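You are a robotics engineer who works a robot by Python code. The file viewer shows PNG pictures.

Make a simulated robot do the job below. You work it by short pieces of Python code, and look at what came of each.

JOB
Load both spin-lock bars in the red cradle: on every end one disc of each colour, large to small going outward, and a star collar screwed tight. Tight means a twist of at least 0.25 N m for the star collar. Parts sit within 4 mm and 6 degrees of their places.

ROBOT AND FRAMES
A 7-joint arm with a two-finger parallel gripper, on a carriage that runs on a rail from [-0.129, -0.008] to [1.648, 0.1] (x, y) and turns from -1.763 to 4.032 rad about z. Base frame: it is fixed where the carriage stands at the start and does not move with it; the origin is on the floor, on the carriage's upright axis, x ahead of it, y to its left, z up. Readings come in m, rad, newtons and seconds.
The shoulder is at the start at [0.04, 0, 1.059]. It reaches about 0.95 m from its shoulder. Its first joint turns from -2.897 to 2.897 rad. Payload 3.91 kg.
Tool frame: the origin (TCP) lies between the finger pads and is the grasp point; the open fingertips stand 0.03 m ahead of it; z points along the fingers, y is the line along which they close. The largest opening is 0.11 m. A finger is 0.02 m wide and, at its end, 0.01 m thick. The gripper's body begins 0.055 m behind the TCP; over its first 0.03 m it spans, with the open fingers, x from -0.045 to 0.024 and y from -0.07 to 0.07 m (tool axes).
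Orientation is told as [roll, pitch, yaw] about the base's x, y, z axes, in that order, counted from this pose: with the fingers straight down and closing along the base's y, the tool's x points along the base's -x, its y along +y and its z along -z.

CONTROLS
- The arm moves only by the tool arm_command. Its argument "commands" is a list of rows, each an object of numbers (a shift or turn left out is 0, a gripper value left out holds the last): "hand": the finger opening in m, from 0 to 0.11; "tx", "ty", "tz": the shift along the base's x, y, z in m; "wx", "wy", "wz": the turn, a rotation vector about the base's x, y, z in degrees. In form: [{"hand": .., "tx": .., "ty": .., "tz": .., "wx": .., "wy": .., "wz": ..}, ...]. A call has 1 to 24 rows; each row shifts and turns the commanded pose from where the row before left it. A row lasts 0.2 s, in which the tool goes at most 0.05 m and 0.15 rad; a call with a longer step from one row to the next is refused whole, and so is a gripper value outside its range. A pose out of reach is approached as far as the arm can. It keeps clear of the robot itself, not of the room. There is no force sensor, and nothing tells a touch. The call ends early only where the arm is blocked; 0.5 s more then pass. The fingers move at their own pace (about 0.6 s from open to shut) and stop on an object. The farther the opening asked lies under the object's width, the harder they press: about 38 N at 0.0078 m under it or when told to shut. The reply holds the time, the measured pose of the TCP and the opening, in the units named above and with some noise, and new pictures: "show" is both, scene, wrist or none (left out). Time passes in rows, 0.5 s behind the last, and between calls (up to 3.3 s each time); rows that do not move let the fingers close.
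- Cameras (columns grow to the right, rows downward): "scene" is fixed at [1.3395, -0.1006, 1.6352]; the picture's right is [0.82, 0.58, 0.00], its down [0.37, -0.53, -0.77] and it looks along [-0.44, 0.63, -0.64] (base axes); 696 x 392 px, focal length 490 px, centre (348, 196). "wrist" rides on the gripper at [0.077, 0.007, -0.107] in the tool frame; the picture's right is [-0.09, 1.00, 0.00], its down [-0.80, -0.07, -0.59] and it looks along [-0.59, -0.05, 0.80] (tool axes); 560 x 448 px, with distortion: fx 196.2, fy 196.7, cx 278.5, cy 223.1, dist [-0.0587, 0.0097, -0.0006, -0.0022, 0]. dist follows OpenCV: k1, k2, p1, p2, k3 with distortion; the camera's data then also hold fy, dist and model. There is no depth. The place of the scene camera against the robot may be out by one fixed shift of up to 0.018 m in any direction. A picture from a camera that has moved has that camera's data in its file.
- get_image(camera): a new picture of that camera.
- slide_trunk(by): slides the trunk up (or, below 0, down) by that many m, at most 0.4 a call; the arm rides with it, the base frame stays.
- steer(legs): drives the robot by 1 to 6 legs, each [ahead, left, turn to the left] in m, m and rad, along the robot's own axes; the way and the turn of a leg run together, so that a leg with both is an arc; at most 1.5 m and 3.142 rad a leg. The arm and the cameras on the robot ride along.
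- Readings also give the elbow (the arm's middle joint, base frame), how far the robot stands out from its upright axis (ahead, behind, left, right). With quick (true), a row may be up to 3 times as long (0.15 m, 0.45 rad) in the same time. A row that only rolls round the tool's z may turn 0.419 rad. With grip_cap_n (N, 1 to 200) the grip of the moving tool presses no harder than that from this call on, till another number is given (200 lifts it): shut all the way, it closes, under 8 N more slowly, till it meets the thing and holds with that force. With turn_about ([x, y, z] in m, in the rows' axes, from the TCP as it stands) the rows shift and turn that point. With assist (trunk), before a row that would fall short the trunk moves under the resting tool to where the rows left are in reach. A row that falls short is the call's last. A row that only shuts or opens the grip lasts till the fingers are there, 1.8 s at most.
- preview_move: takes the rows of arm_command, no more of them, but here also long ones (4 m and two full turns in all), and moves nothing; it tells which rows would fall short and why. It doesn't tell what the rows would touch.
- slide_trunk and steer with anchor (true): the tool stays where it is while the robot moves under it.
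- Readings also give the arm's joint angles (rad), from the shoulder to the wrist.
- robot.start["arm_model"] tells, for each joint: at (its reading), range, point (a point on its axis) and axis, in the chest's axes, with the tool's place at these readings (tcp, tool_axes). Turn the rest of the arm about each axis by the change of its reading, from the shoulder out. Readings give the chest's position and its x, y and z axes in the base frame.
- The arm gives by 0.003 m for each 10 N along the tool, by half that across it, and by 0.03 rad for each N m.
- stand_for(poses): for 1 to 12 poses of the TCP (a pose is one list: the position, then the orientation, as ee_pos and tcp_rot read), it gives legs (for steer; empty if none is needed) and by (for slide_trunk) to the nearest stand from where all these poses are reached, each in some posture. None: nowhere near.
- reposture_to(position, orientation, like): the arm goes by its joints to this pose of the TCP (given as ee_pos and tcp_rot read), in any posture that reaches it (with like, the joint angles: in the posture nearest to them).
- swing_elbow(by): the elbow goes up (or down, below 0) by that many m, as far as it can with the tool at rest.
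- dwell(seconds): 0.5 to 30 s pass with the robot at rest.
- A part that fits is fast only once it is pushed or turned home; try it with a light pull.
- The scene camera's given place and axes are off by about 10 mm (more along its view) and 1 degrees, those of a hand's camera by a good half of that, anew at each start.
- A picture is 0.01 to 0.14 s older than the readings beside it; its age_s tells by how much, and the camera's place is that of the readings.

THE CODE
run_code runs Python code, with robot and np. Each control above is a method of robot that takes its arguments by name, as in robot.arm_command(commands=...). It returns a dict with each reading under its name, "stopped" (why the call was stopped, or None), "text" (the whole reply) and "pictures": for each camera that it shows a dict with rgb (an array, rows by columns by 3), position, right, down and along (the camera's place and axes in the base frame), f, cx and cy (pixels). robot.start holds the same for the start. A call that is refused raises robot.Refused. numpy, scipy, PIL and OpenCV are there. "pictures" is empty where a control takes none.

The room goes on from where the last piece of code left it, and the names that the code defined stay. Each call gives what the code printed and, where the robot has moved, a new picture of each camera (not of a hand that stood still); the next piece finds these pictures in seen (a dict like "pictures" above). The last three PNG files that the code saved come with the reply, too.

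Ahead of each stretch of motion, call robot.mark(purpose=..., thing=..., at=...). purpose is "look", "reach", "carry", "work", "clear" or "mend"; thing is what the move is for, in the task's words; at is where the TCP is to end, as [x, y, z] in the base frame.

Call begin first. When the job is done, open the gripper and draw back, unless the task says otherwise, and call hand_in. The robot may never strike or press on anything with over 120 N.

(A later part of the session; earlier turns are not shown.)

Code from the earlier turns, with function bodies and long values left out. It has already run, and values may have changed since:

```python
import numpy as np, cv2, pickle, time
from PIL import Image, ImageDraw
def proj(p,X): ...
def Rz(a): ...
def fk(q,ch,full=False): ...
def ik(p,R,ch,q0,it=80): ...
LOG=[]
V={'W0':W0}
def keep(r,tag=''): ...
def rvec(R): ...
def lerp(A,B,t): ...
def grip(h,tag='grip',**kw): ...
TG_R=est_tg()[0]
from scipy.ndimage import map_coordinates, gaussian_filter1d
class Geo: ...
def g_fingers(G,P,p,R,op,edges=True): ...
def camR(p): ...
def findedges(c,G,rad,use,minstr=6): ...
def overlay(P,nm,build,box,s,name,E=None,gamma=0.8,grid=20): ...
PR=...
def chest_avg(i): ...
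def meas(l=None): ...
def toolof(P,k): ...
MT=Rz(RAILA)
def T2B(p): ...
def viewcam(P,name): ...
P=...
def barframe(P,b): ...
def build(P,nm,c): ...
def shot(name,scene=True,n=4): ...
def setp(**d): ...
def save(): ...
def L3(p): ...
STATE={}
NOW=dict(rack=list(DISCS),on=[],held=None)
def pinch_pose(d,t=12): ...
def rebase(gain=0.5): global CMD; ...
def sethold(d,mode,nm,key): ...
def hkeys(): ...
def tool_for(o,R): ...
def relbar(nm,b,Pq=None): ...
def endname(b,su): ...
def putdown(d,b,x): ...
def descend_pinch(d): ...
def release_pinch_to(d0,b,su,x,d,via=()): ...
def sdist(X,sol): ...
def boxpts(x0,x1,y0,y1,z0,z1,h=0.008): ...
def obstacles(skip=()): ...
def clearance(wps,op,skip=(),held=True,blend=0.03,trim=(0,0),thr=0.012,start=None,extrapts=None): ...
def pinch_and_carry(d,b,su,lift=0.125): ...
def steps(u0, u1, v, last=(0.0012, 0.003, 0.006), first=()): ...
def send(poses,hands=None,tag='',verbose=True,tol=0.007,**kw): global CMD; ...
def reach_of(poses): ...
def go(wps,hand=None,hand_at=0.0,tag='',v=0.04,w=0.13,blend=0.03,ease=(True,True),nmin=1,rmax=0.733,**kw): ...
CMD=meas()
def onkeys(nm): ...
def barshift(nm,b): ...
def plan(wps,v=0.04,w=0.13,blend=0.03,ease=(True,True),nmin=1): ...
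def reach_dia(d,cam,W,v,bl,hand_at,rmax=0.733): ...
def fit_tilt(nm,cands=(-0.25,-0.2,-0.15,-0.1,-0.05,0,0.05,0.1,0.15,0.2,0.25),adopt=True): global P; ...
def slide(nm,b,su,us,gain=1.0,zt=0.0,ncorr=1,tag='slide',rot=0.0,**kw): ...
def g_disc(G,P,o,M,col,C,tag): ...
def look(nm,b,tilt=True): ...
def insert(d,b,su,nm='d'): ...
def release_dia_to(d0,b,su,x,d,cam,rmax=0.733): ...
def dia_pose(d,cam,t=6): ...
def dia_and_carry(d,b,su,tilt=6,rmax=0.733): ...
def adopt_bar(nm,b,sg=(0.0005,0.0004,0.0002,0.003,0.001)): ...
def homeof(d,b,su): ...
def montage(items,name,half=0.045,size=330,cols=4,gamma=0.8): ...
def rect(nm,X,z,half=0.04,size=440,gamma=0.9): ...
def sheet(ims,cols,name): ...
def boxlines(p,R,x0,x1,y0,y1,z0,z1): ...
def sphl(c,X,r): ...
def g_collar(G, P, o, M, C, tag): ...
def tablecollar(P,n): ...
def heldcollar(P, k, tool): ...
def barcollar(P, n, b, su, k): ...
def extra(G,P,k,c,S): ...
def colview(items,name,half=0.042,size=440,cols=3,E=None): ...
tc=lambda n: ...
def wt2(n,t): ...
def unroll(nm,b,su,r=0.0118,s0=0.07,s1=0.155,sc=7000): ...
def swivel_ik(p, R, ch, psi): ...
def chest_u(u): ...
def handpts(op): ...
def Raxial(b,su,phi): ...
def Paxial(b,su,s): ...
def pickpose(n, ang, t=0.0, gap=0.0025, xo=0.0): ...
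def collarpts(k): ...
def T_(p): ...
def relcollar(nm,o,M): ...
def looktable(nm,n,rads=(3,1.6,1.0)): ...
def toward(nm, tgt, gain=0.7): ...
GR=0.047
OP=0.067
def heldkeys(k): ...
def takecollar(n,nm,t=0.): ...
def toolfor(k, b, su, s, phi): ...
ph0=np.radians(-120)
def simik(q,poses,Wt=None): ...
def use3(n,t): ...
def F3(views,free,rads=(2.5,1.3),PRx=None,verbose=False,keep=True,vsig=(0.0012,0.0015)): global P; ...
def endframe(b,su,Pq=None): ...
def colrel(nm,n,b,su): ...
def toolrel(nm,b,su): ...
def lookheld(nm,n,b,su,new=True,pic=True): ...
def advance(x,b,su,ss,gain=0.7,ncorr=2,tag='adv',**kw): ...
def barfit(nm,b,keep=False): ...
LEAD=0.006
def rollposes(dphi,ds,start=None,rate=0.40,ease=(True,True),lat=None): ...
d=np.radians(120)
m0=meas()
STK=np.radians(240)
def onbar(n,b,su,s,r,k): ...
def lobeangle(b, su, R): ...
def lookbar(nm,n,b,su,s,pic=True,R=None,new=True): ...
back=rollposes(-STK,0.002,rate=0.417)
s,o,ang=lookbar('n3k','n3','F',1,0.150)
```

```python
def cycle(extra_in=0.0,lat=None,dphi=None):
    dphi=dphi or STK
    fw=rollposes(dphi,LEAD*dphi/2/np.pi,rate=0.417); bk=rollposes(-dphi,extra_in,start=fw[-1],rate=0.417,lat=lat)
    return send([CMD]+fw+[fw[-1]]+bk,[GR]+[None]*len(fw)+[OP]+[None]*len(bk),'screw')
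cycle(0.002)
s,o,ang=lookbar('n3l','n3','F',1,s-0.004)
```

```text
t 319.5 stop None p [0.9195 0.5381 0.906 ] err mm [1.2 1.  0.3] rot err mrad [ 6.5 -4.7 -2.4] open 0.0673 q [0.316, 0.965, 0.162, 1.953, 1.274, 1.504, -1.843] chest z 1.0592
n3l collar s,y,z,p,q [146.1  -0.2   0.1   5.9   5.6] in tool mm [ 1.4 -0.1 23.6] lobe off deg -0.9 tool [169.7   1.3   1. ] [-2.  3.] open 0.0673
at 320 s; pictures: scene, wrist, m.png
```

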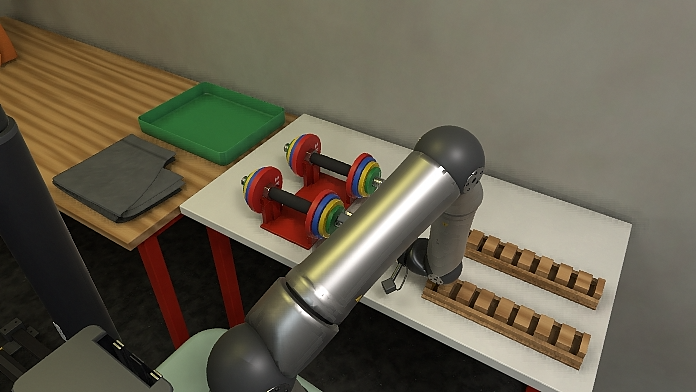

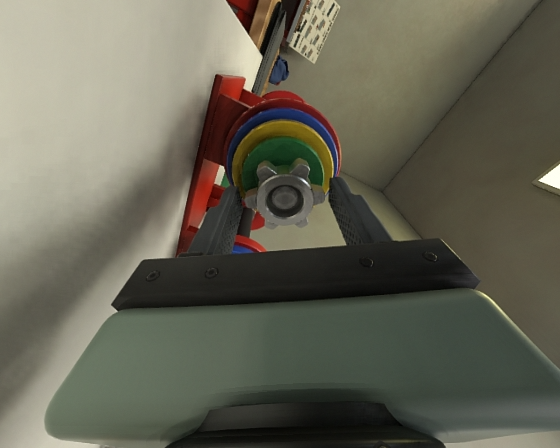

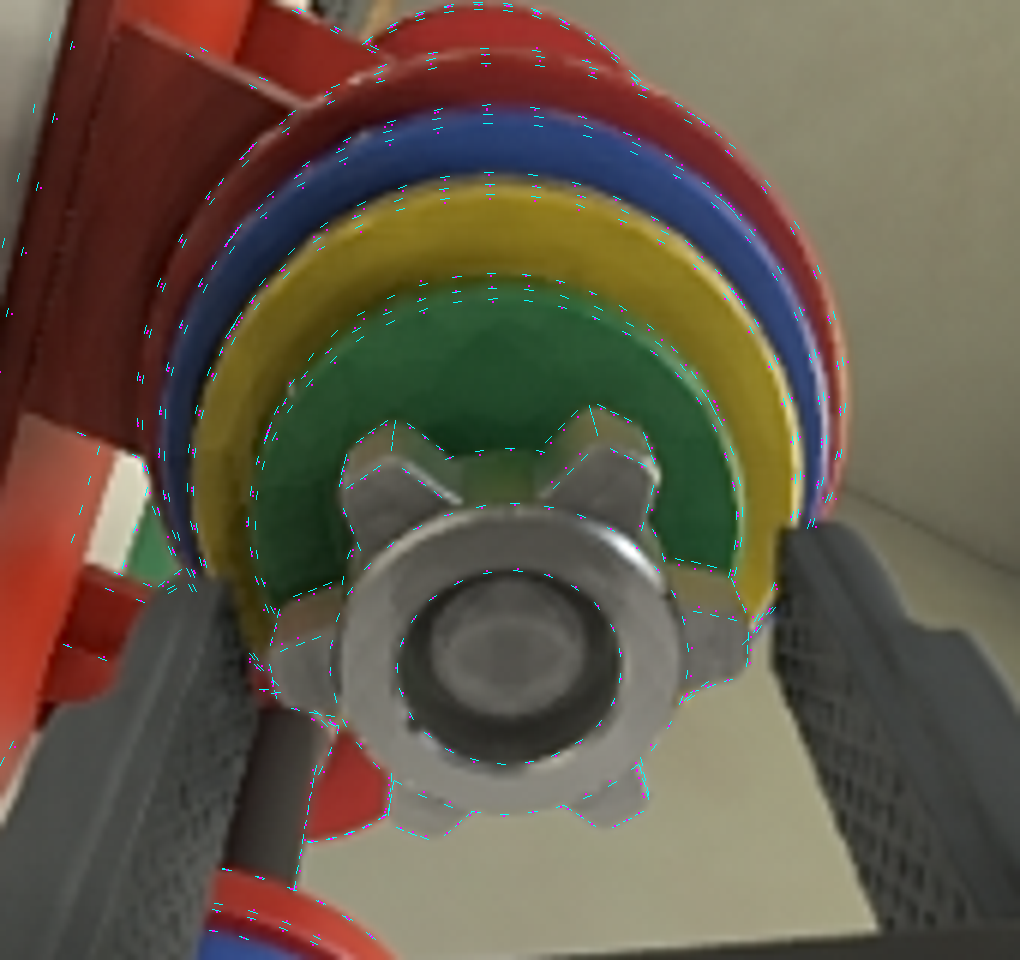

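```python
def latcorr(nm,b,su,gain=0.6,dead=0.0005):
    x,_=toolrel(nm,b,su); ob,E=endframe(b,su); e=np.array([0,x[1],x[2]]); L=np.linalg.norm(e)
    return None if L<dead else -gain*E@e
nm='n3l'
for i in range(3):
    cycle(0.0,latcorr(nm,'F',1) if i!=1 else None); nm='n3m%d'%i; s0=s
    s,o,ang=lookbar(nm,'n3','F',1,s-0.004)
    assert abs(s0-s-0.004)<0.0012 and abs(ang)<0.07 and np.hypot(o[0],o[1])<0.0025 and 0.021<o[2]<0.028
save()
```

```text
t 325.3 stop None p [0.9166 0.5366 0.9042] err mm [ 2.2  0.6 -0.9] rot err mrad [ 2.3 -3.5 -4.6] open 0.0673 q [0.305, 0.967, 0.155, 1.958, 1.285, 1.506, -1.85] chest z 1.0603
n3m0 collar s,y,z,p,q [142.   -0.2   0.1   4.    5.8] in tool mm [-0.3 -0.4 24.8] lobe off deg 2.6 tool [166.8  -0.3   0.3] [-5.  2.] open 0.0673
t 331.1 stop None p [0.9114 0.5365 0.9044] err mm [ 1.1  0.7 -0.7] rot err mrad [-4.5 -1.3 -5.3] open 0.0673 q [0.297, 0.967, 0.157, 1.962, 1.295, 1.504, -1.847] chest z 1.06
n3m1 collar s,y,z,p,q [138.   -0.3   0.    7.1   5.3] in tool mm [ 0.1 -0.1 24.3] lobe off deg 3.2 tool [162.3   0.1   0.1] [-6. -1.] open 0.0673
t 337.0 stop None p [0.908  0.537  0.9046] err mm [ 1.7  1.5 -0.5] rot err mrad [-0.1 -1.7 -3.8] open 0.0672 q [0.283, 0.963, 0.148, 1.963, 1.304, 1.508, -1.852] chest z 1.0598
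n3m2 collar s,y,z,p,q [134.4  -0.2   0.1   3.2   6.5] in tool mm [ 0.4 -0.1 24.5] lobe off deg 4.4 tool [158.9   0.3   0.4] [-4. -0.] open 0.0672
Traceback (most recent call last):
  File "code102", line 8, in <module>
    assert abs(s0-s-0.004)<0.0012 and abs(ang)<0.07 and np.hypot(o[0],o[1])<0.0025 and 0.021<o[2]<0.028
           ^^^^^^^^^^^^^^^^^^^^^^^^^^^^^^^^^^^^^^^^^^^^^^^^^^^^^^^^^^^^^^^^^^^^^^^^^^^^^^^^^^^^^^^^^^^^
AssertionError
at 337 s; pictures: scene, wrist, m.png
```

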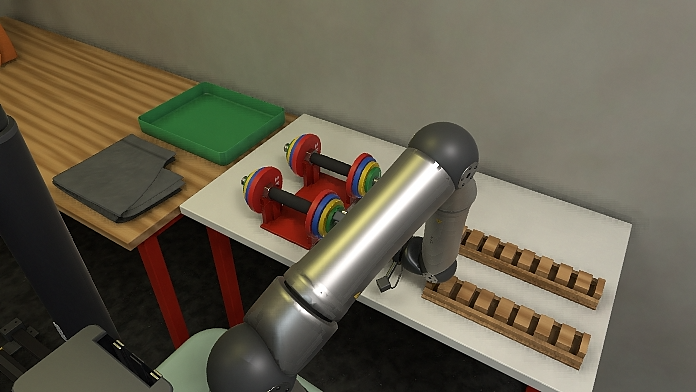

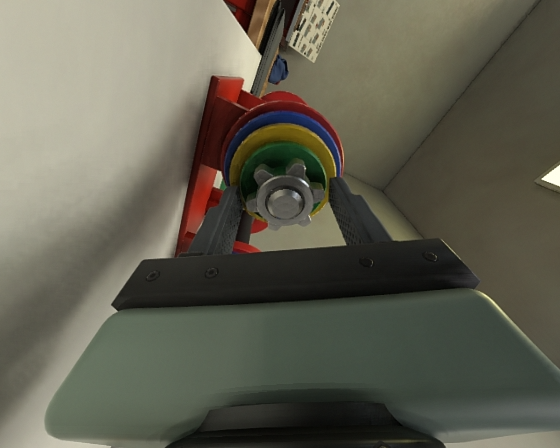

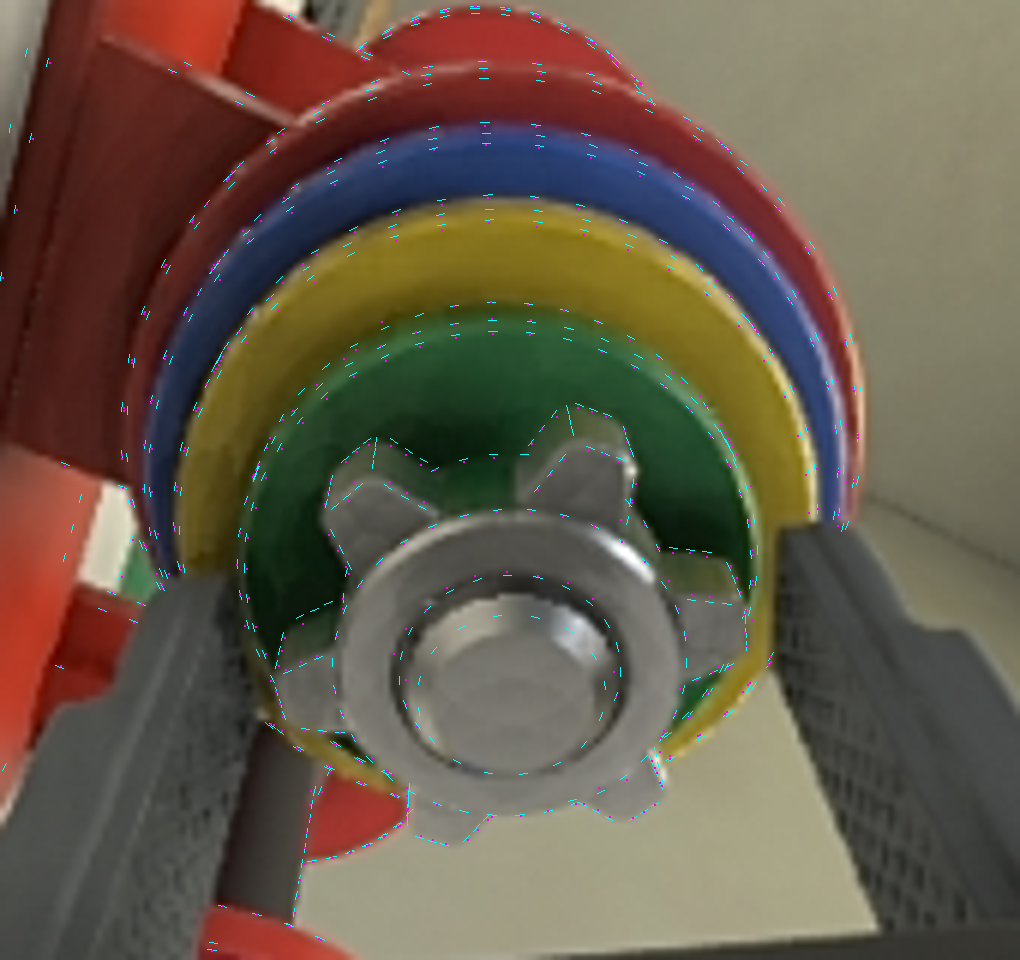

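```python
def lag():
    p,R=meas(); return -(rvec(R@CMD[1].T)@CMD[1][:,2])*1e3, -((p-CMD[0])@CMD[1][:,2])*1e3
def phinow(b,su): 
    M=Raxial(b,su,0).T@CMD[1]; return np.degrees(np.arctan2(M[1,0],M[0,0]))
def turn(deg,close=False,rate=0.417,feed=True,**kw):
    d=np.radians(deg); fw=rollposes(d,LEAD*d/2/np.pi*feed,rate=rate)
    r=send(([CMD] if close else [])+fw,[GR]+[None]*len(fw) if close else None,'screw',verbose=False,**kw)
    print('turn',deg,'roll lag mrad %.1f  axial lag mm %.1f'%lag(),'open',r['opening'],'q7',r['joint angles'][6]); return lag()[0]
def regripped(n,k,o,ang):
    setp(**{k+'0':(o[0],0.001),k+'1':(0.,0.0003),k+'2':(o[2],0.001),k+'x':(0.,0.006),k+'t':(0.,0.012),k+'r':(ang,0.03)}); NOW['col'][n]=('held',k)
turn(180,close=True); regripped('n3','hn3b',o,ang)
x,ax=lookheld('n3n','n3','F',1); print(phinow('F',1))
```

```text
turn 180 roll lag mrad -5.9  axial lag mm 2.1 open 0.0576 q7 1.267
n3n collar s,v,z mm [131.1   0.1   1. ] axis mrad [-5. -6.] in hand [ 0.4 -0.  24.3 -0.1 11.2 80.6] vc [ 0.7  0.1 -1.6 -3.4 -2.   2. ] open 0.0576
59.99985039712962
at 340 s; pictures: scene, wrist, m.png
```

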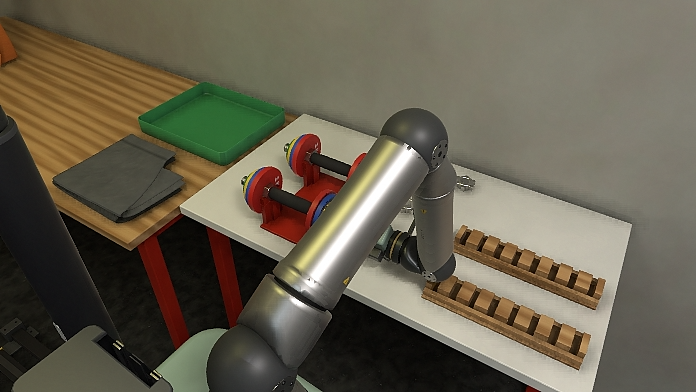

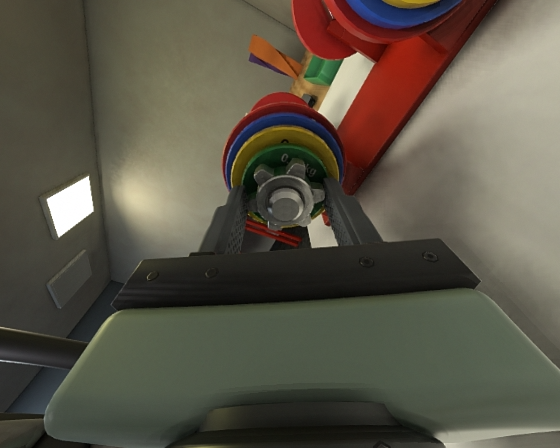

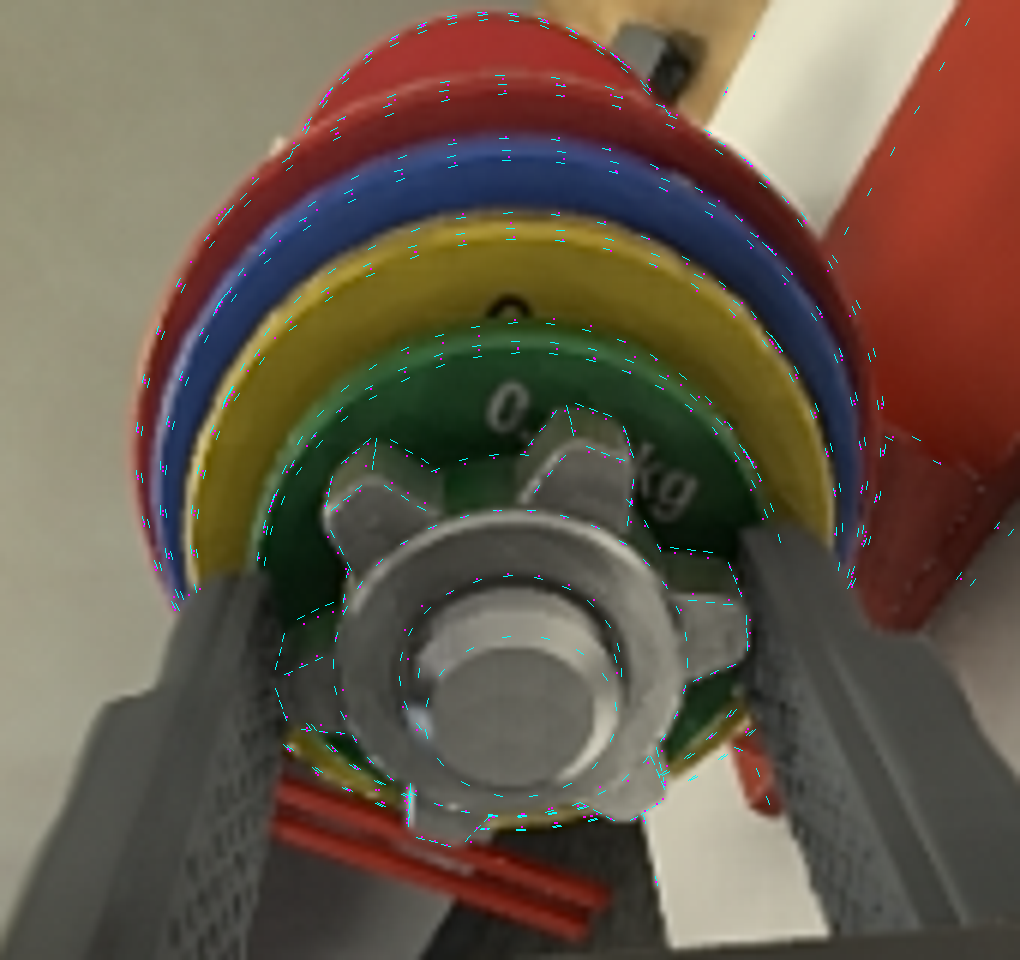

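```python
tot=0
while phinow('F',1)<119:
    L=turn(10); tot+=10
    if L>7: break
x,ax=lookheld('n3o','n3','F',1); print(phinow('F',1),tot)
```

```text
turn 10 roll lag mrad -6.2  axial lag mm 2.3 open 0.0576 q7 1.442
turn 10 roll lag mrad -7.5  axial lag mm 2.0 open 0.0576 q7 1.618
turn 10 roll lag mrad -4.0  axial lag mm 2.0 open 0.0576 q7 1.787
turn 10 roll lag mrad -5.5  axial lag mm 2.6 open 0.0576 q7 1.957
turn 10 roll lag mrad -4.5  axial lag mm 2.1 open 0.0576 q7 2.129
turn 10 roll lag mrad -5.7  axial lag mm 1.9 open 0.0576 q7 2.306
n3o collar s,v,z mm [130.4   0.1   0.1] axis mrad [-11.   3.] in hand [ 0.5 -0.1 24.2  0.  12.4 85.8] vc [ 1.   0.1 -0.9  7.   0.3  0.6] open 0.0576
120.0000467099556 60
at 343 s; pictures: scene, wrist, m.png
```

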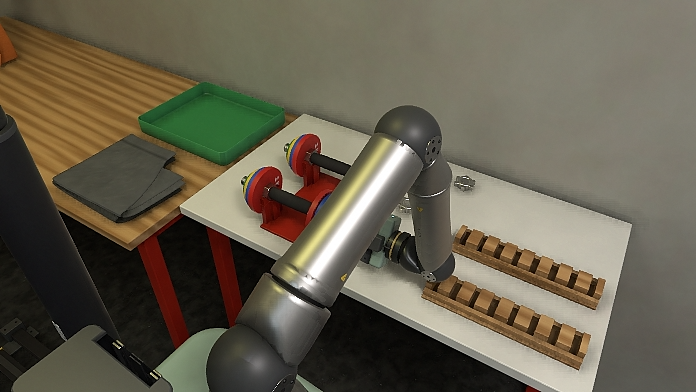

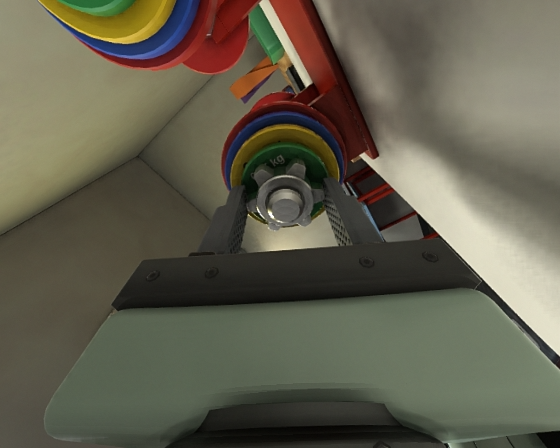

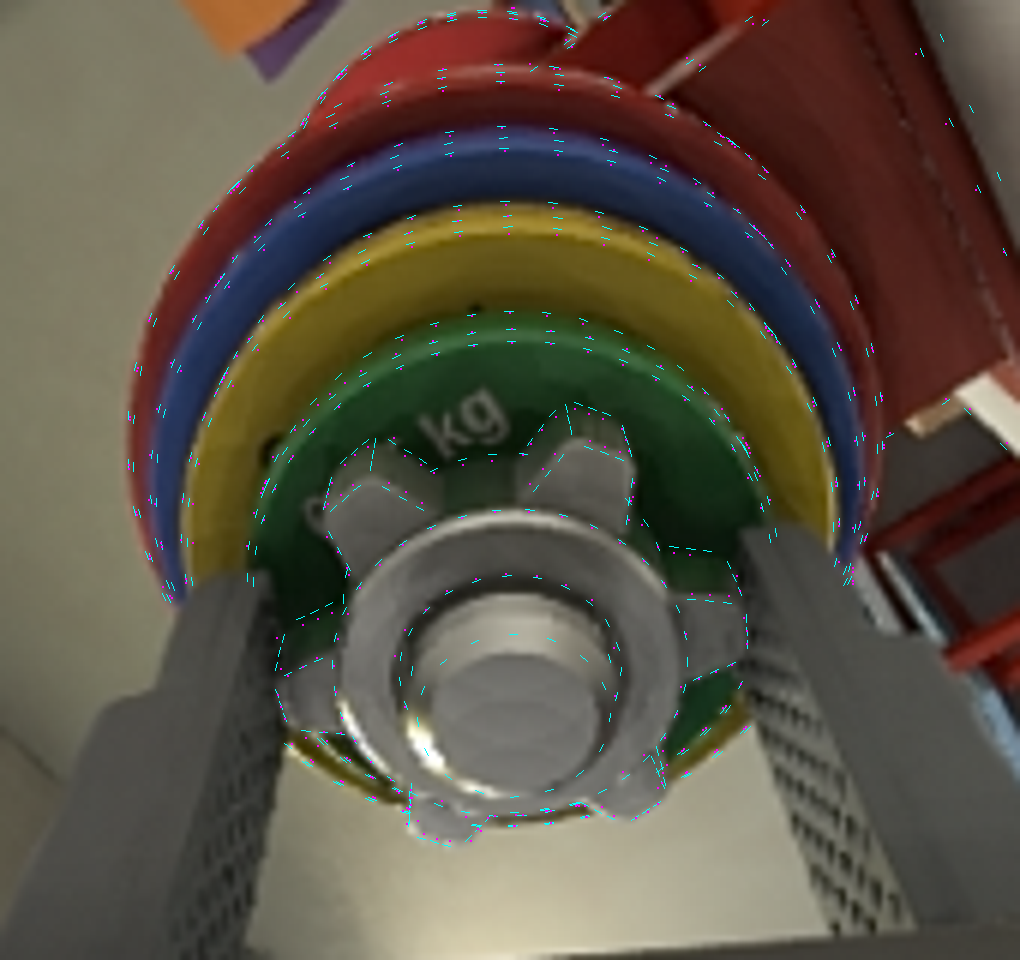

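```python
bk=rollposes(-np.radians(185),0.0,rate=0.417)
send([CMD]+bk,[OP]+[None]*len(bk),'regrip')
s,o,ang=lookbar('n3p','n3','F',1,0.1303)
# where is the green disc's face? several views at different rolls
vs=['W:n3h','W:n3j','W:n3m2','W:n3n','W:n3o','W:n3p']
ks=[d+k for d in ('F1','F3','F0','F2') for k in ('w','wv','wz')]
PRx=dict(PR)
for k in ks: PRx[k]=(P[k],0.002 if k.endswith('w') else 0.0007)
P2,E=F3(vs,ks+['cn3ps'],PRx=PRx,keep=False,verbose=True,rads=(1.5,1.0))
```

```text
t 345.7 stop None p [0.9029 0.5364 0.9051] err mm [ 0.5  1.  -0. ] rot err mrad [-1.   1.2  0.4] open 0.0676 q [0.206, 0.956, 0.077, 1.965, 1.349, 1.56, -0.906] chest z 1.0579
n3p collar s,y,z,p,q [130.5   0.2   0.7  -6.   -2.9] in tool mm [-0.3  0.  22.9] lobe off deg 0.1 tool [153.4  -0.5   0.8] [-2. -2.] open 0.0676
W:n3h 1059 med 0.31 [ 1.1  0.7 -1.3 -1.5  1.  -0.3]
W:n3j 710 med 0.29 [ 0.6 -0.7 -1.3 -3.  -0.9 -0. ]
W:n3m2 568 med 0.34 [ 1.6  0.2 -0.6 -1.3  1.1  2.7]
W:n3n 639 med 0.31 [ 1.3 -0.1 -2.3 -0.6  0.4  1. ]
W:n3o 629 med 0.37 [ 1.3  0.  -0.8  6.4  0.4  0.3]
W:n3p 550 med 0.33 [ 1.3 -0.3 -0.9 -3.1  0.6  0.2]
F1w 81.17±0.24; F1wv -0.18±0.05; F1wz -0.90±0.06; F3w 94.61±0.21; F3wv 0.06±0.05; F3wz -0.96±0.06; F0w 106.27±0.16; F0wv -0.19±0.05; F0wz -0.64±0.06; F2w 116.85±0.16; F2wv -0.02±0.06; F2wz -1.01±0.06; cn3ps 130.45±0.21
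at 346 s; pictures: scene, wrist, m.png
```

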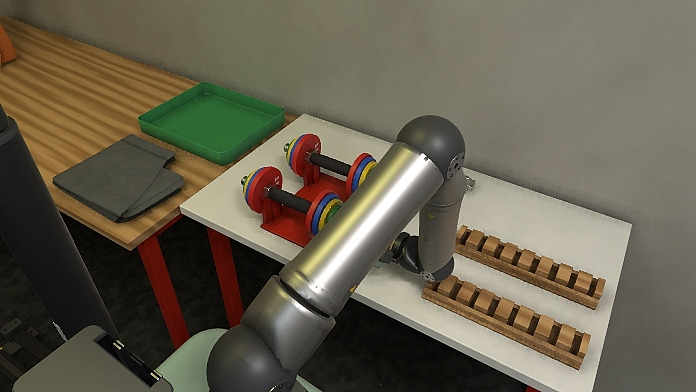

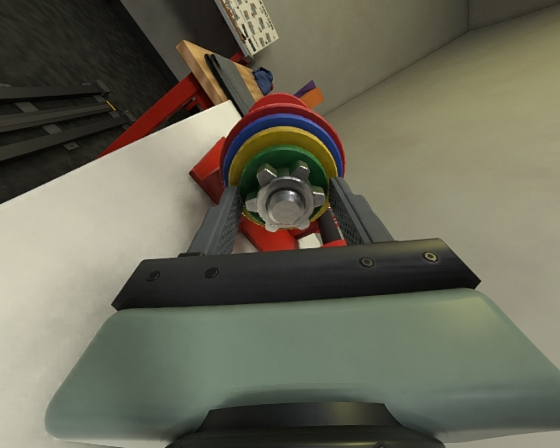

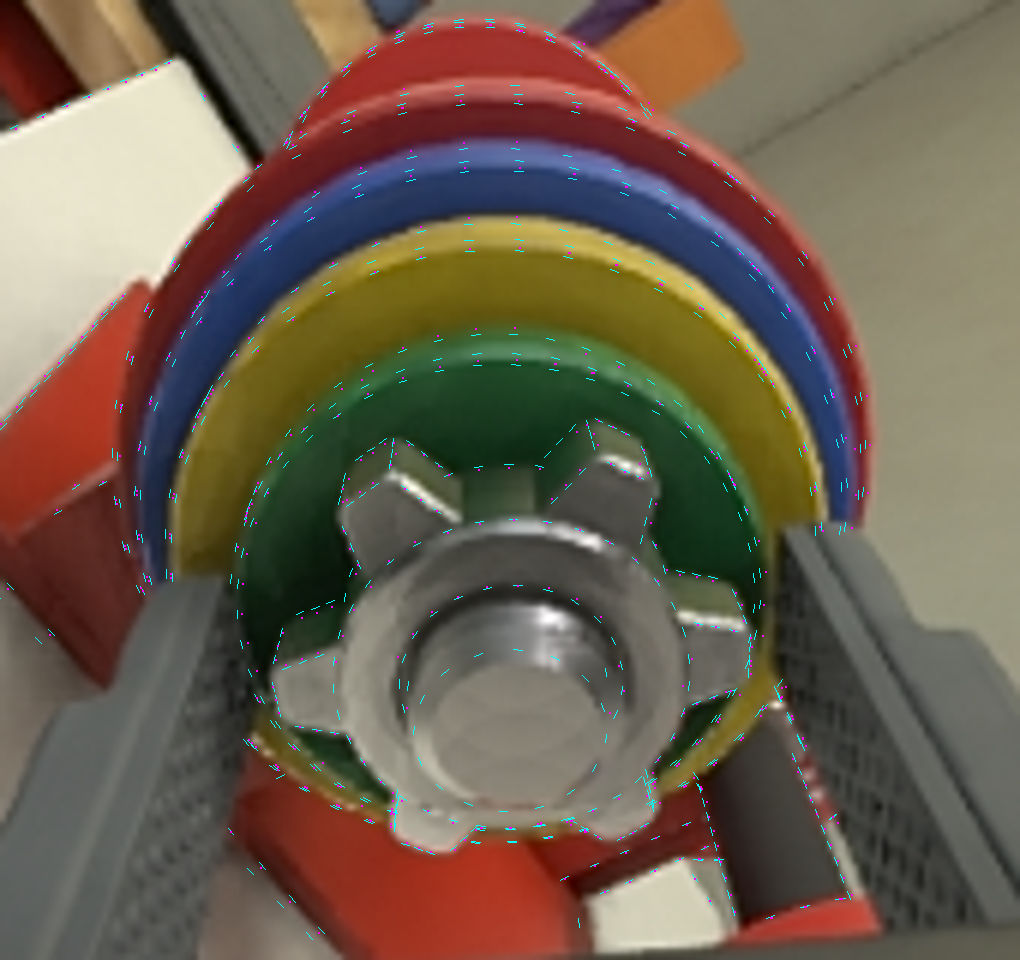

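```python
regripped('n3','hn3c',o,ang); tot=0; first=True
while tot<100:
    L=turn(10,close=first); tot+=10; first=False
    if L>5: break
x,ax=lookheld('n3q','n3','F',1); print(phinow('F',1),tot)
```

```text
turn 10 roll lag mrad 1.4  axial lag mm 1.1 open 0.0571 q7 -0.733
turn 10 roll lag mrad 14.3  axial lag mm 1.0 open 0.0579 q7 -0.572
n3q collar s,v,z mm [130.3   0.4   0.9] axis mrad [6. 4.] in hand [ 0.1  0.1 23.4  4.6  3.7 52.3] vc [ 1.3  0.9 -0.7 -4.  -1.1  2.7] open 0.0579
-44.99996146023093 20
at 347 s; pictures: scene, wrist, m.png
```

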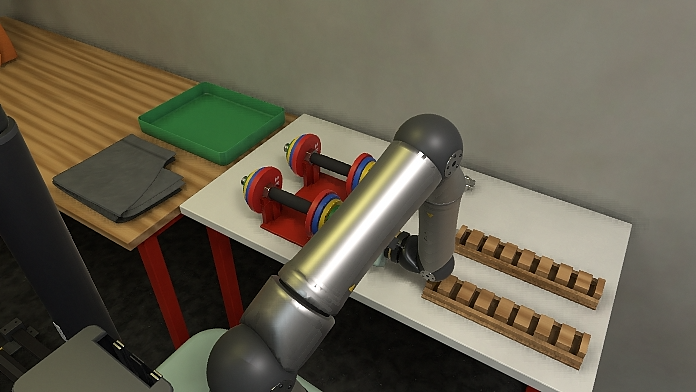

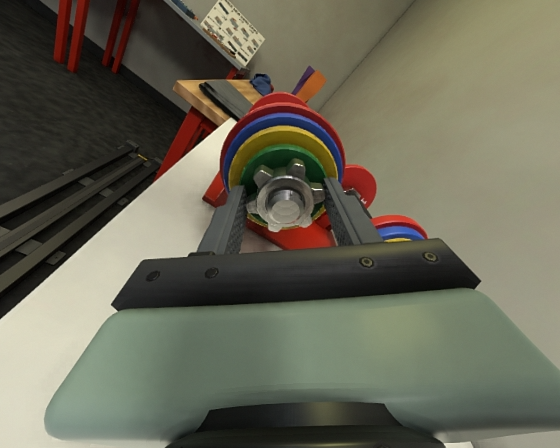

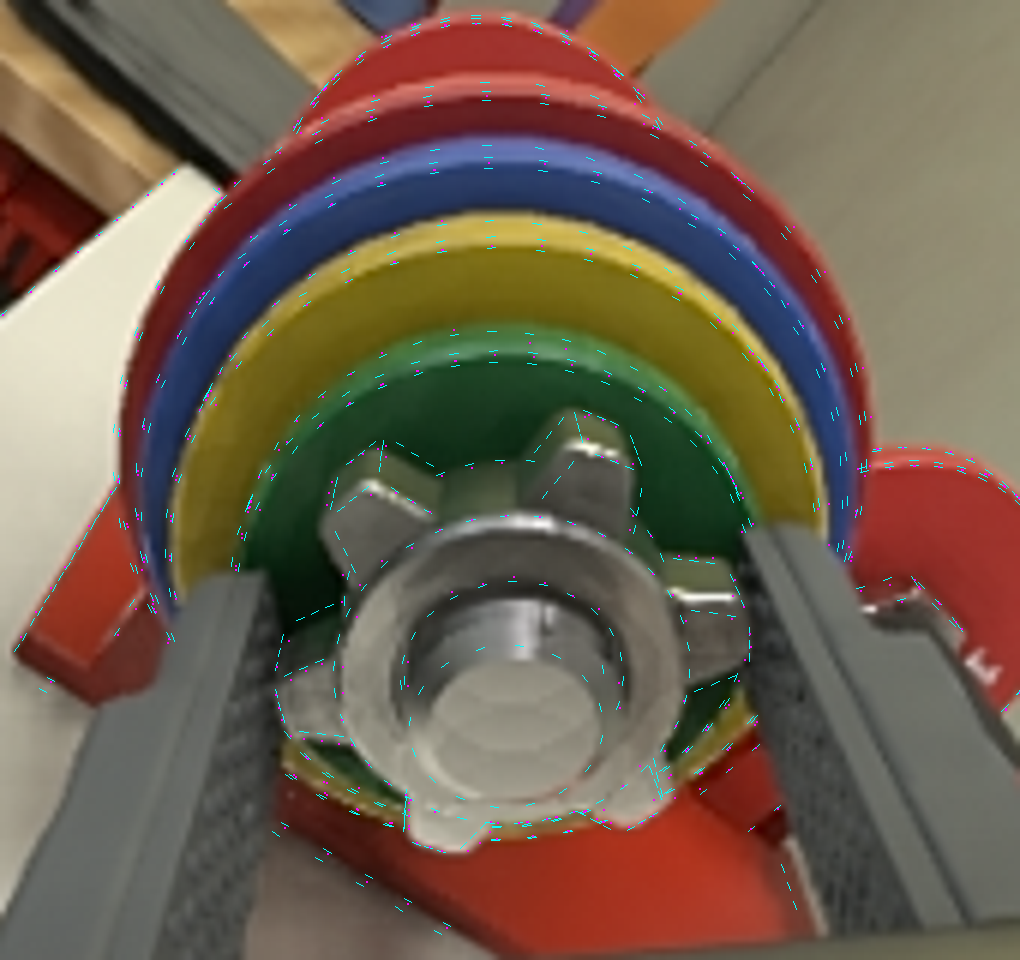

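```python
P['hn3cr']=0.10
x,ax=lookheld('n3q','n3','F',1,new=False)
for i in range(4):
    r=keep(robot.get_image(camera='wrist'),'img') if False else None
barfit('n3p','F'); barfit('n3q','F')
def facemap(nm,b,su,s,half=0.06,size=500):
    c=viewcam(P,'W:'+nm); o,M=barframe(P,b); out=M[:,0]*su; up=M[:,2]; rt=np.cross(up,out); g=np.linspace(-half,half,size); A,Bv=np.meshgrid(g,-g)
    W=o+out*s+A[...,None]*rt+Bv[...,None]*up; uv=proj(c,W.reshape(-1,3))
    im=np.stack([map_coordinates(c['rgb'][...,k].astype(float),[uv[:,1],uv[:,0]],order=3,mode='nearest') for k in range(3)],-1).reshape(size,size,3)
    I=Image.fromarray((255*(np.clip(im,0,255)/255)**0.7).astype(np.uint8)); d=ImageDraw.Draw(I); d.text((3,3),nm,fill=(255,0,0))
    for r in (0.0125,P['Rg']): d.ellipse([size/2-r/half*size/2,size/2-r/half*size/2,size/2+r/half*size/2,size/2+r/half*size/2],outline=(0,255,255))
    return I
sheet([facemap(k,'F',1,0.1218,size=440) for k in ('n3n','n3o','n3p','n3q')]+[facemap(k,'F',1,0.1385,size=440) for k in ('n3p','n3q')],3,'m2.png')
```

```text
n3q collar s,v,z mm [130.2   0.1  -0.2] axis mrad [ 0. -4.] in hand [  0.4  -0.1  22.9  -3.6   4.1 104.5] vc [ 0.8  0.9 -1.9  0.3  1.1  2.8] open 0.0579
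n3p bar [ 0.25  0.72 -0.8  -1.07 -4.08] vc [ 1.  -0.2 -1.3 -1.4 -0.6  0. ]
n3q bar [ 0.8  -0.01 -0.08 -1.72 -7.83] vc [ 1.2 -0.1 -1.4 -1.2 -0.4  0.3]
at 347 s; pictures: m.png, m2.png
```

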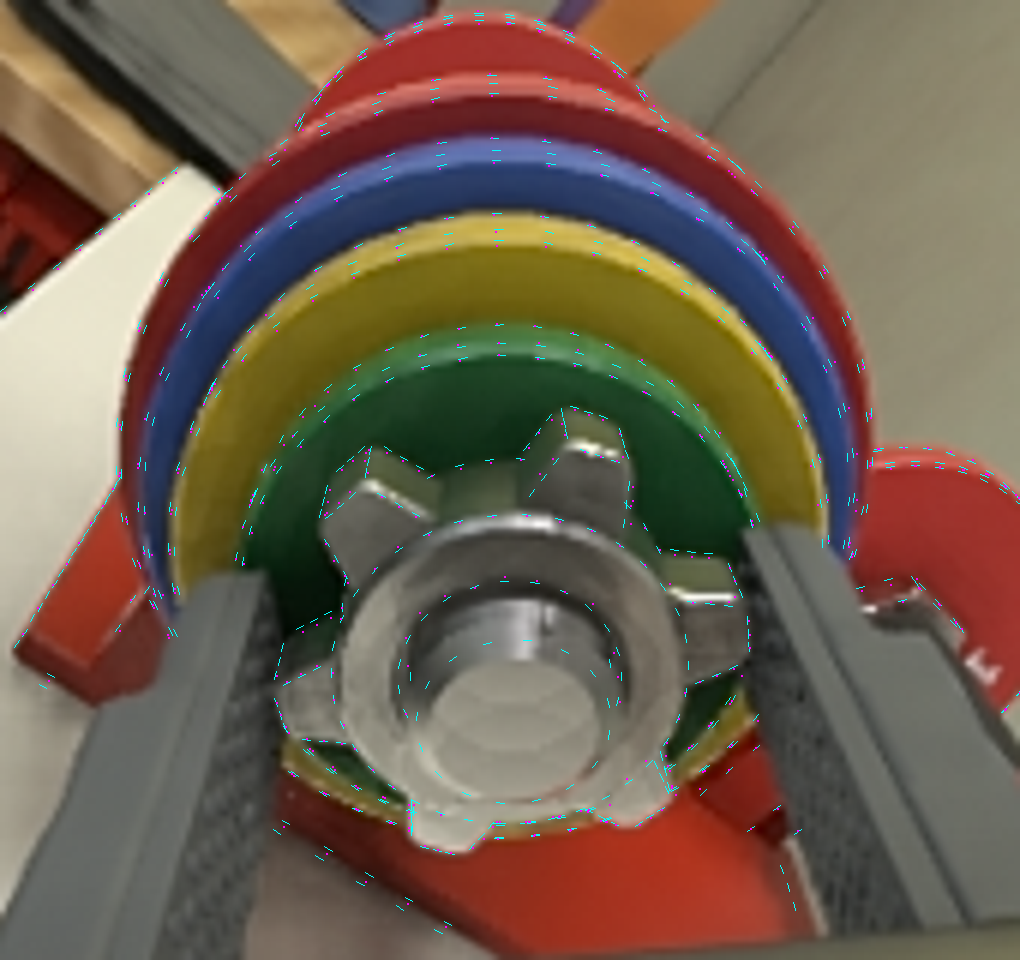

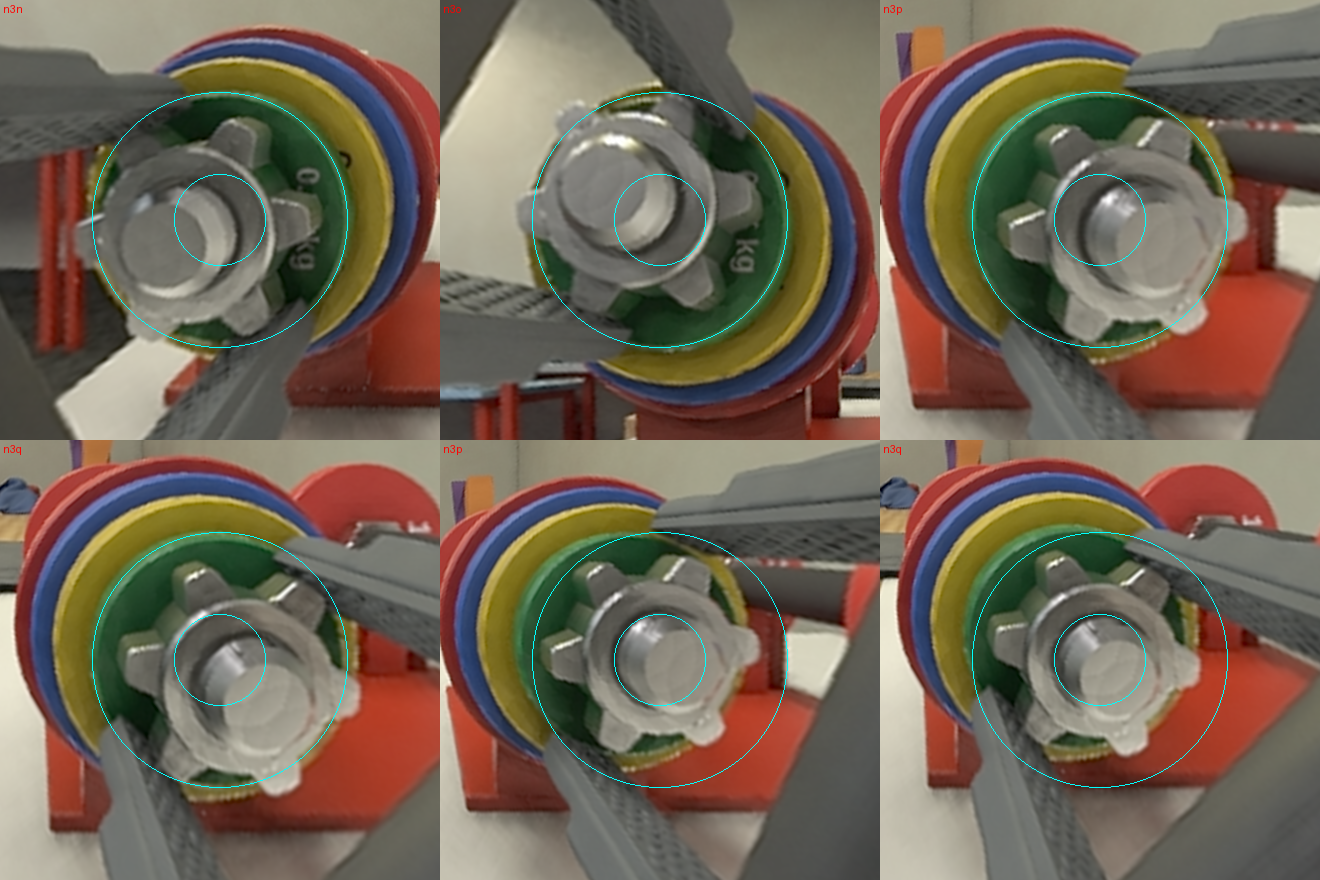

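```python
def collarroll(nm,n,b,su):
    s=STATE[nm]['col'][n]; o,M=heldcollar(P,s[1],toolof(P,nm)) if s[0]=='held' else barcollar(P,n,*s[1:])
    R0_=Raxial(b,su,0); y=R0_.T@M[:,1]; return np.degrees(np.arctan2(-y[0],y[1]))
def lookslip(nm,n,b,su,pic=True):
    # in-hand turn found by a scan, so that a slip is not missed
    shot(nm,scene=False); k=NOW['col'][n][1]; c=viewcam(P,'W:'+nm); best=[]
    for r in P[k+'r']+np.arange(-0.06,0.25,0.015):
        Q=dict(P); Q[k+'r']=r; G=Geo(); g_collar(G,Q,*heldcollar(Q,k,toolof(Q,nm)),c['position'],'k'); g_fingers(G,Q,*c['toolc'],c['opening'],edges=False)
        E=findedges(c,G,0.9,lambda t:t=='kt'); best.append((E['w'].sum(),r))
    P[k+'r']=max(best)[1]; x,ax=lookheld(nm,n,b,su,new=False,pic=pic); print('collar roll deg %.1f, tool %.1f'%(collarroll(nm,n,b,su),phinow(b,su))); return x
print([ (k,round(collarroll(k,'n3','F',1),1)) for k in ('n3p','n3q')])
L=turn(5)
x=lookslip('n3r','n3','F',1)
for i in range(3):
    r=robot.get_image(camera='wrist'); c=r['pictures']['wrist']; R2=camR(c)@TG_R.T; print('lag now',-(rvec(R2@CMD[1].T)@CMD[1][:,2])*1e3)
```

```text
[('n3p', np.float64(-64.9)), ('n3q', np.float64(-51.8))]
turn 5 roll lag mrad 17.9  axial lag mm 0.2 open 0.0573 q7 -0.487
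n3r collar s,v,z mm [130.7   0.    1.1] axis mrad [ 5. -4.] in hand [  0.9  -0.1  22.7  -2.7   8.1 183.4] vc [ 1.9  0.7 -0.8 -3.7 -0.2  1.4] open 0.0573
collar roll deg -51.3, tool -40.0
lag now 17.153470635672164
lag now 17.153470635672164
lag now 17.153470635672164
at 348 s; pictures: scene, wrist, m.png
```

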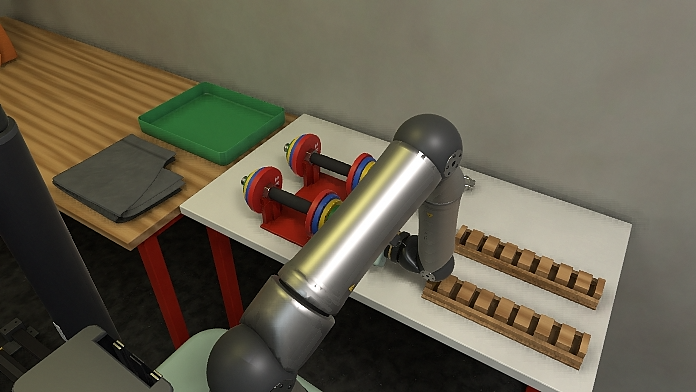

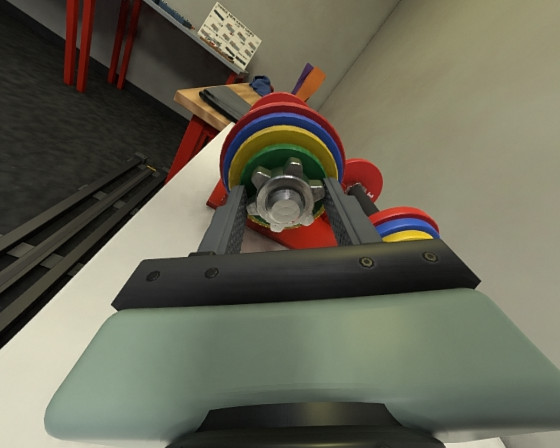

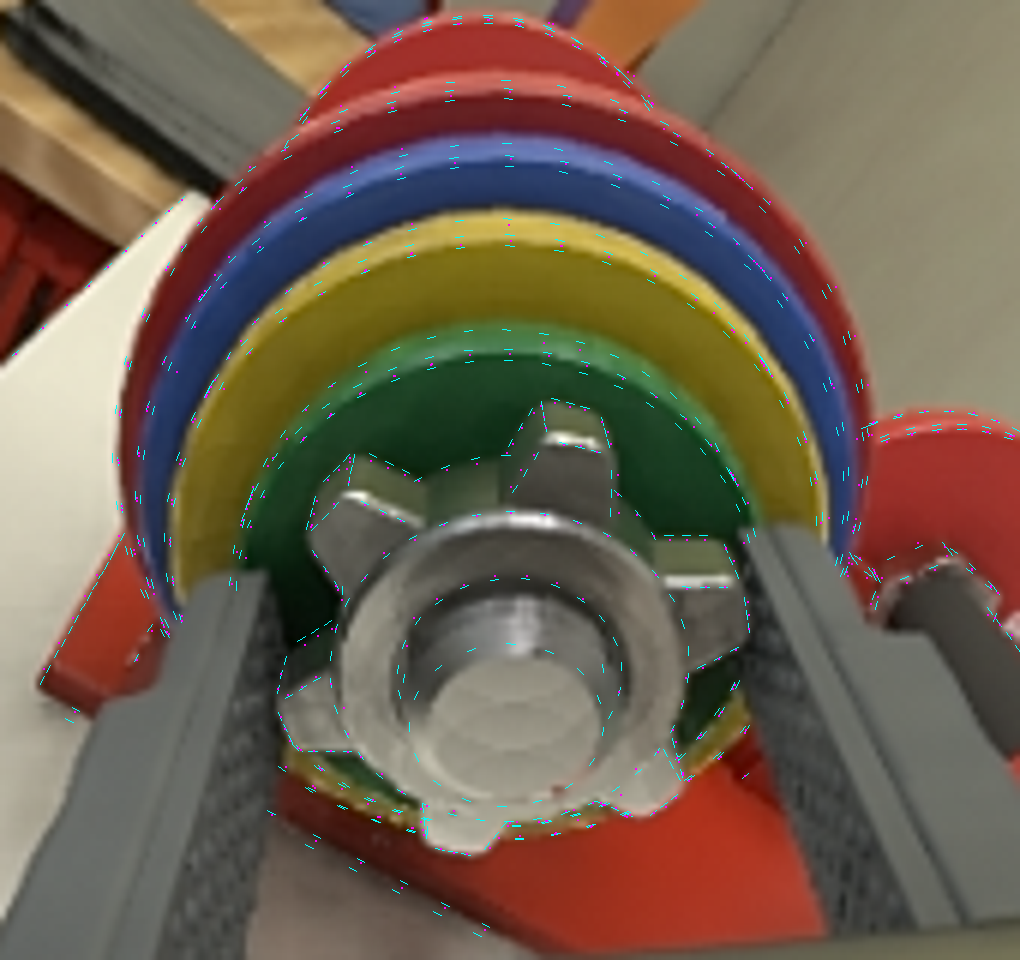

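```python
_obst=obstacles if '_obst' not in globals() else _obst
def obstacles(skip=()):
    O=_obst(skip)
    for n,s in NOW['col'].items():
        if s[0]=='bar' and n not in skip:
            G=Geo(); G.cyl(*barcollar(P,n,*s[1:]),0.029,-0.0088,0.0088); O[n]=G.sol
    return O
def simpath(q,start,wps,blend,ch=None):
    ch=chest_avg(len(LOG)-1) if ch is None else ch; out=[]
    for ps in plan([start]+wps,0.012,0.04,blend):
        q,e=ik(ps[0],ps[1],ch,q); out.append(q)
    return np.array(out)
def psi_of(q,ch=None):
    ch=chest_avg(len(LOG)-1) if ch is None else ch; _,_,pts,_=fk(q,ch,True); sh,e,w=pts[1],pts[3],pts[5]; d=(w-sh)/np.linalg.norm(w-sh); up=np.array([0,0,1.])-d*d[2]; up/=np.linalg.norm(up)
    return np.arctan2((e-sh)@np.cross(d,up),(e-sh)@up)
setp(hx0=(0,1),hx1=(0,1),hx2=(0.0243,1),hxx=(0,1),hxt=(0,1),hxr=(0,1))
q0=np.array(LOG[-1]['joint angles']); p0,R=CMD; pre=toolfor('hx','B',1,0.164,ph0)
sav=NOW['col']['n3']; onbar('n3','F',1,0.1302,0,'tmp')
for ang in (-130,-70,-10):
    g=pickpose('n2',ang)
    W1=[(p0-R[:,2]*0.035,R),(np.ravel(T2B([0.215,0.02,0.16])),lerp(CMD,g,0.6)[1]),(g[0]+[0,0,0.085],g[1]),g]; b1=[0.018,0.06,0.04]
    W2=[(g[0]+[0,0,0.05]+MT[:,0]*0.01,g[1]),(np.ravel(T2B([0.225,0.10,0.125])),lerp(g,pre,0.6)[1]),(pre[0]+MT[:,0]*0.018+[0,0,0.008],pre[1]),pre]; b2=[0.03,0.03,0.012]
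    Q1=simpath(q0,CMD,W1,b1); Q2=simpath(Q1[-1],g,W2,b2)
    print(ang,'pick q',Q1[-1].round(2),'psi %.2f'%psi_of(Q1[-1]),'bar q',Q2[-1].round(2),'psi %.2f'%psi_of(Q2[-1]))
    print('   ',clearance(W1,0.072,blend=b1,thr=0.022,trim=(0.6,0),skip=('n2','table')))
    print('   ',clearance(W2,0.057,blend=b2,thr=0.022,start=g,skip=('n2',),trim=(0.4,0),extrapts=collarpts('hx')))
NOW['col']['n3']=sav
```

```text
-130 pick q [-0.42  1.06 -0.48  1.18  0.5   1.02  0.54] psi -0.42 bar q [ 0.38  1.25  0.41  1.27  1.1   1.47 -1.35] psi 0.40
    [(8.9, 'finger', 'n3', 0.62), (12.4, 'wrist', 'rack', 0.62), (14.8, 'cam', 'K1', 4.0), (17.8, 'finger', 'barF', 1.17), (17.9, 'cam', 'K3', 4.0)]
    [(9.5, 'wrist', 'rack', 4.0), (18.0, 'body', 'table', 4.0), (18.2, 'part', 'barB', 4.0), (19.7, 'finger', 'barB', 4.0), (20.7, 'part', 'table', 0.41)]
-70 pick q [-0.33  1.03 -0.32  1.18  0.32  0.99 -0.41] psi -0.27 bar q [ 0.38  1.25  0.4   1.27  1.1   1.47 -1.35] psi 0.39
    [(-2.4, 'body', 'barB', 4.0), (5.9, 'finger', 'barB', 3.22), (9.0, 'finger', 'n3', 0.61), (11.5, 'body', 'K1', 4.0), (12.0, 'wrist', 'rack', 0.61), (17.4, 'body', 'K3', 4.0), (19.9, 'finger', 'barF', 1.12)]
    [(9.5, 'wrist', 'rack', 4.0), (11.0, 'body', 'barB', 0.41), (17.7, 'finger', 'barB', 0.41), (18.0, 'body', 'table', 4.0), (18.1, 'body', 'K1', 0.41), (18.2, 'part', 'barB', 4.0), (20.7, 'part', 'table', 0.41)]
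-10 pick q [-0.21  1.01 -0.09  1.18  0.09  0.96 -1.33] psi -0.08 bar q [ 0.4   1.25  0.43  1.27  1.08  1.45 -1.34] psi 0.42
    [(9.1, 'finger', 'n3', 0.61), (11.5, 'wrist', 'rack', 0.61), (15.3, 'body', 'barB', 4.0), (20.8, 'finger', 'barF', 1.15)]
    [(9.5, 'wrist', 'rack', 4.0), (18.0, 'body', 'table', 4.0), (18.2, 'part', 'barB', 4.0), (19.7, 'finger', 'barB', 4.0), (20.7, 'part', 'table', 0.41)]
at 348 s; pictures: none, as the robot has not moved
```

```python
robot.mark(purpose='clear',thing='star collar on the '+endname('F',1),at=L3(CMD[0]-CMD[1][:,2]*0.035))
grip(0.072); print('lag after letting go',lag())
s,o,ang=lookbar('n3s','n3','F',1,0.1302,R=CMD[1]@Rz(np.radians(-11.3)),pic=False); print('collar roll',collarroll('n3s','n3','F',1)); barfit('n3s','F')
g=pickpose('n2',-130); p0,R=CMD
robot.mark(purpose='reach',thing='star collar',at=L3(g[0]))
W1=[(p0-R[:,2]*0.035,R),(np.ravel(T2B([0.215,0.02,0.16])),lerp(CMD,g,0.6)[1]),(g[0]+[0,0,0.085],g[1]),(g[0]+[0,0,0.028],g[1])]
go(W1,tag='n2a',v=[0.018,0.04,0.04,0.02],blend=[0.018,0.06,0.04])
shot('n2a',scene=True); E=looktable('n2a','n2'); save()
```

```text
t 348.8 stop None p [0.9019 0.537  0.9058] err mm [-0.1  1.7  0.7] rot err mrad [ 0.1 -2.3  2.6] open 0.0724 q [0.188, 0.955, 0.058, 1.962, 1.356, 1.571, -0.469] chest z 1.0579
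lag after letting go (np.float64(-0.025270966163672835), np.float64(-0.004955886059586011))
n3s collar s,y,z,p,q [131.7  -0.1  -0.3   5.8  -8.6] in tool mm [-0.  -1.5 21.5] lobe off deg 13.1 tool [153.2   1.3   0.8] [3. 2.] open 0.0724
collar roll -52.892877111062674
n3s bar [-0.05  0.15 -0.1  -1.76 -4.17] vc [ 1.7 -0.1 -2.3 -1.4  0.6  0. ]
t 352.9 stop None p [0.9383 0.753  0.8781] err mm [ 2.1  0.7 -0.5] rot err mrad [-0.4 -0.4 -2.6] open 0.0724 q [-0.422, 1.023, -0.504, 1.171, 0.49, 1.063, 0.546] chest z 1.0578
W:n2a 202 med 0.26 [-0.2  0.4  0.1 -0.3  0.3 -0.2]
n2u 198.69±0.18; n2v 128.48±0.15; n2a 335.33±4.54
moved [ 0.3 -0.7 -3.7]
in tool frame mm [ 2.3  0.3 52. ]
at 353 s; pictures: scene, wrist, m.png
```

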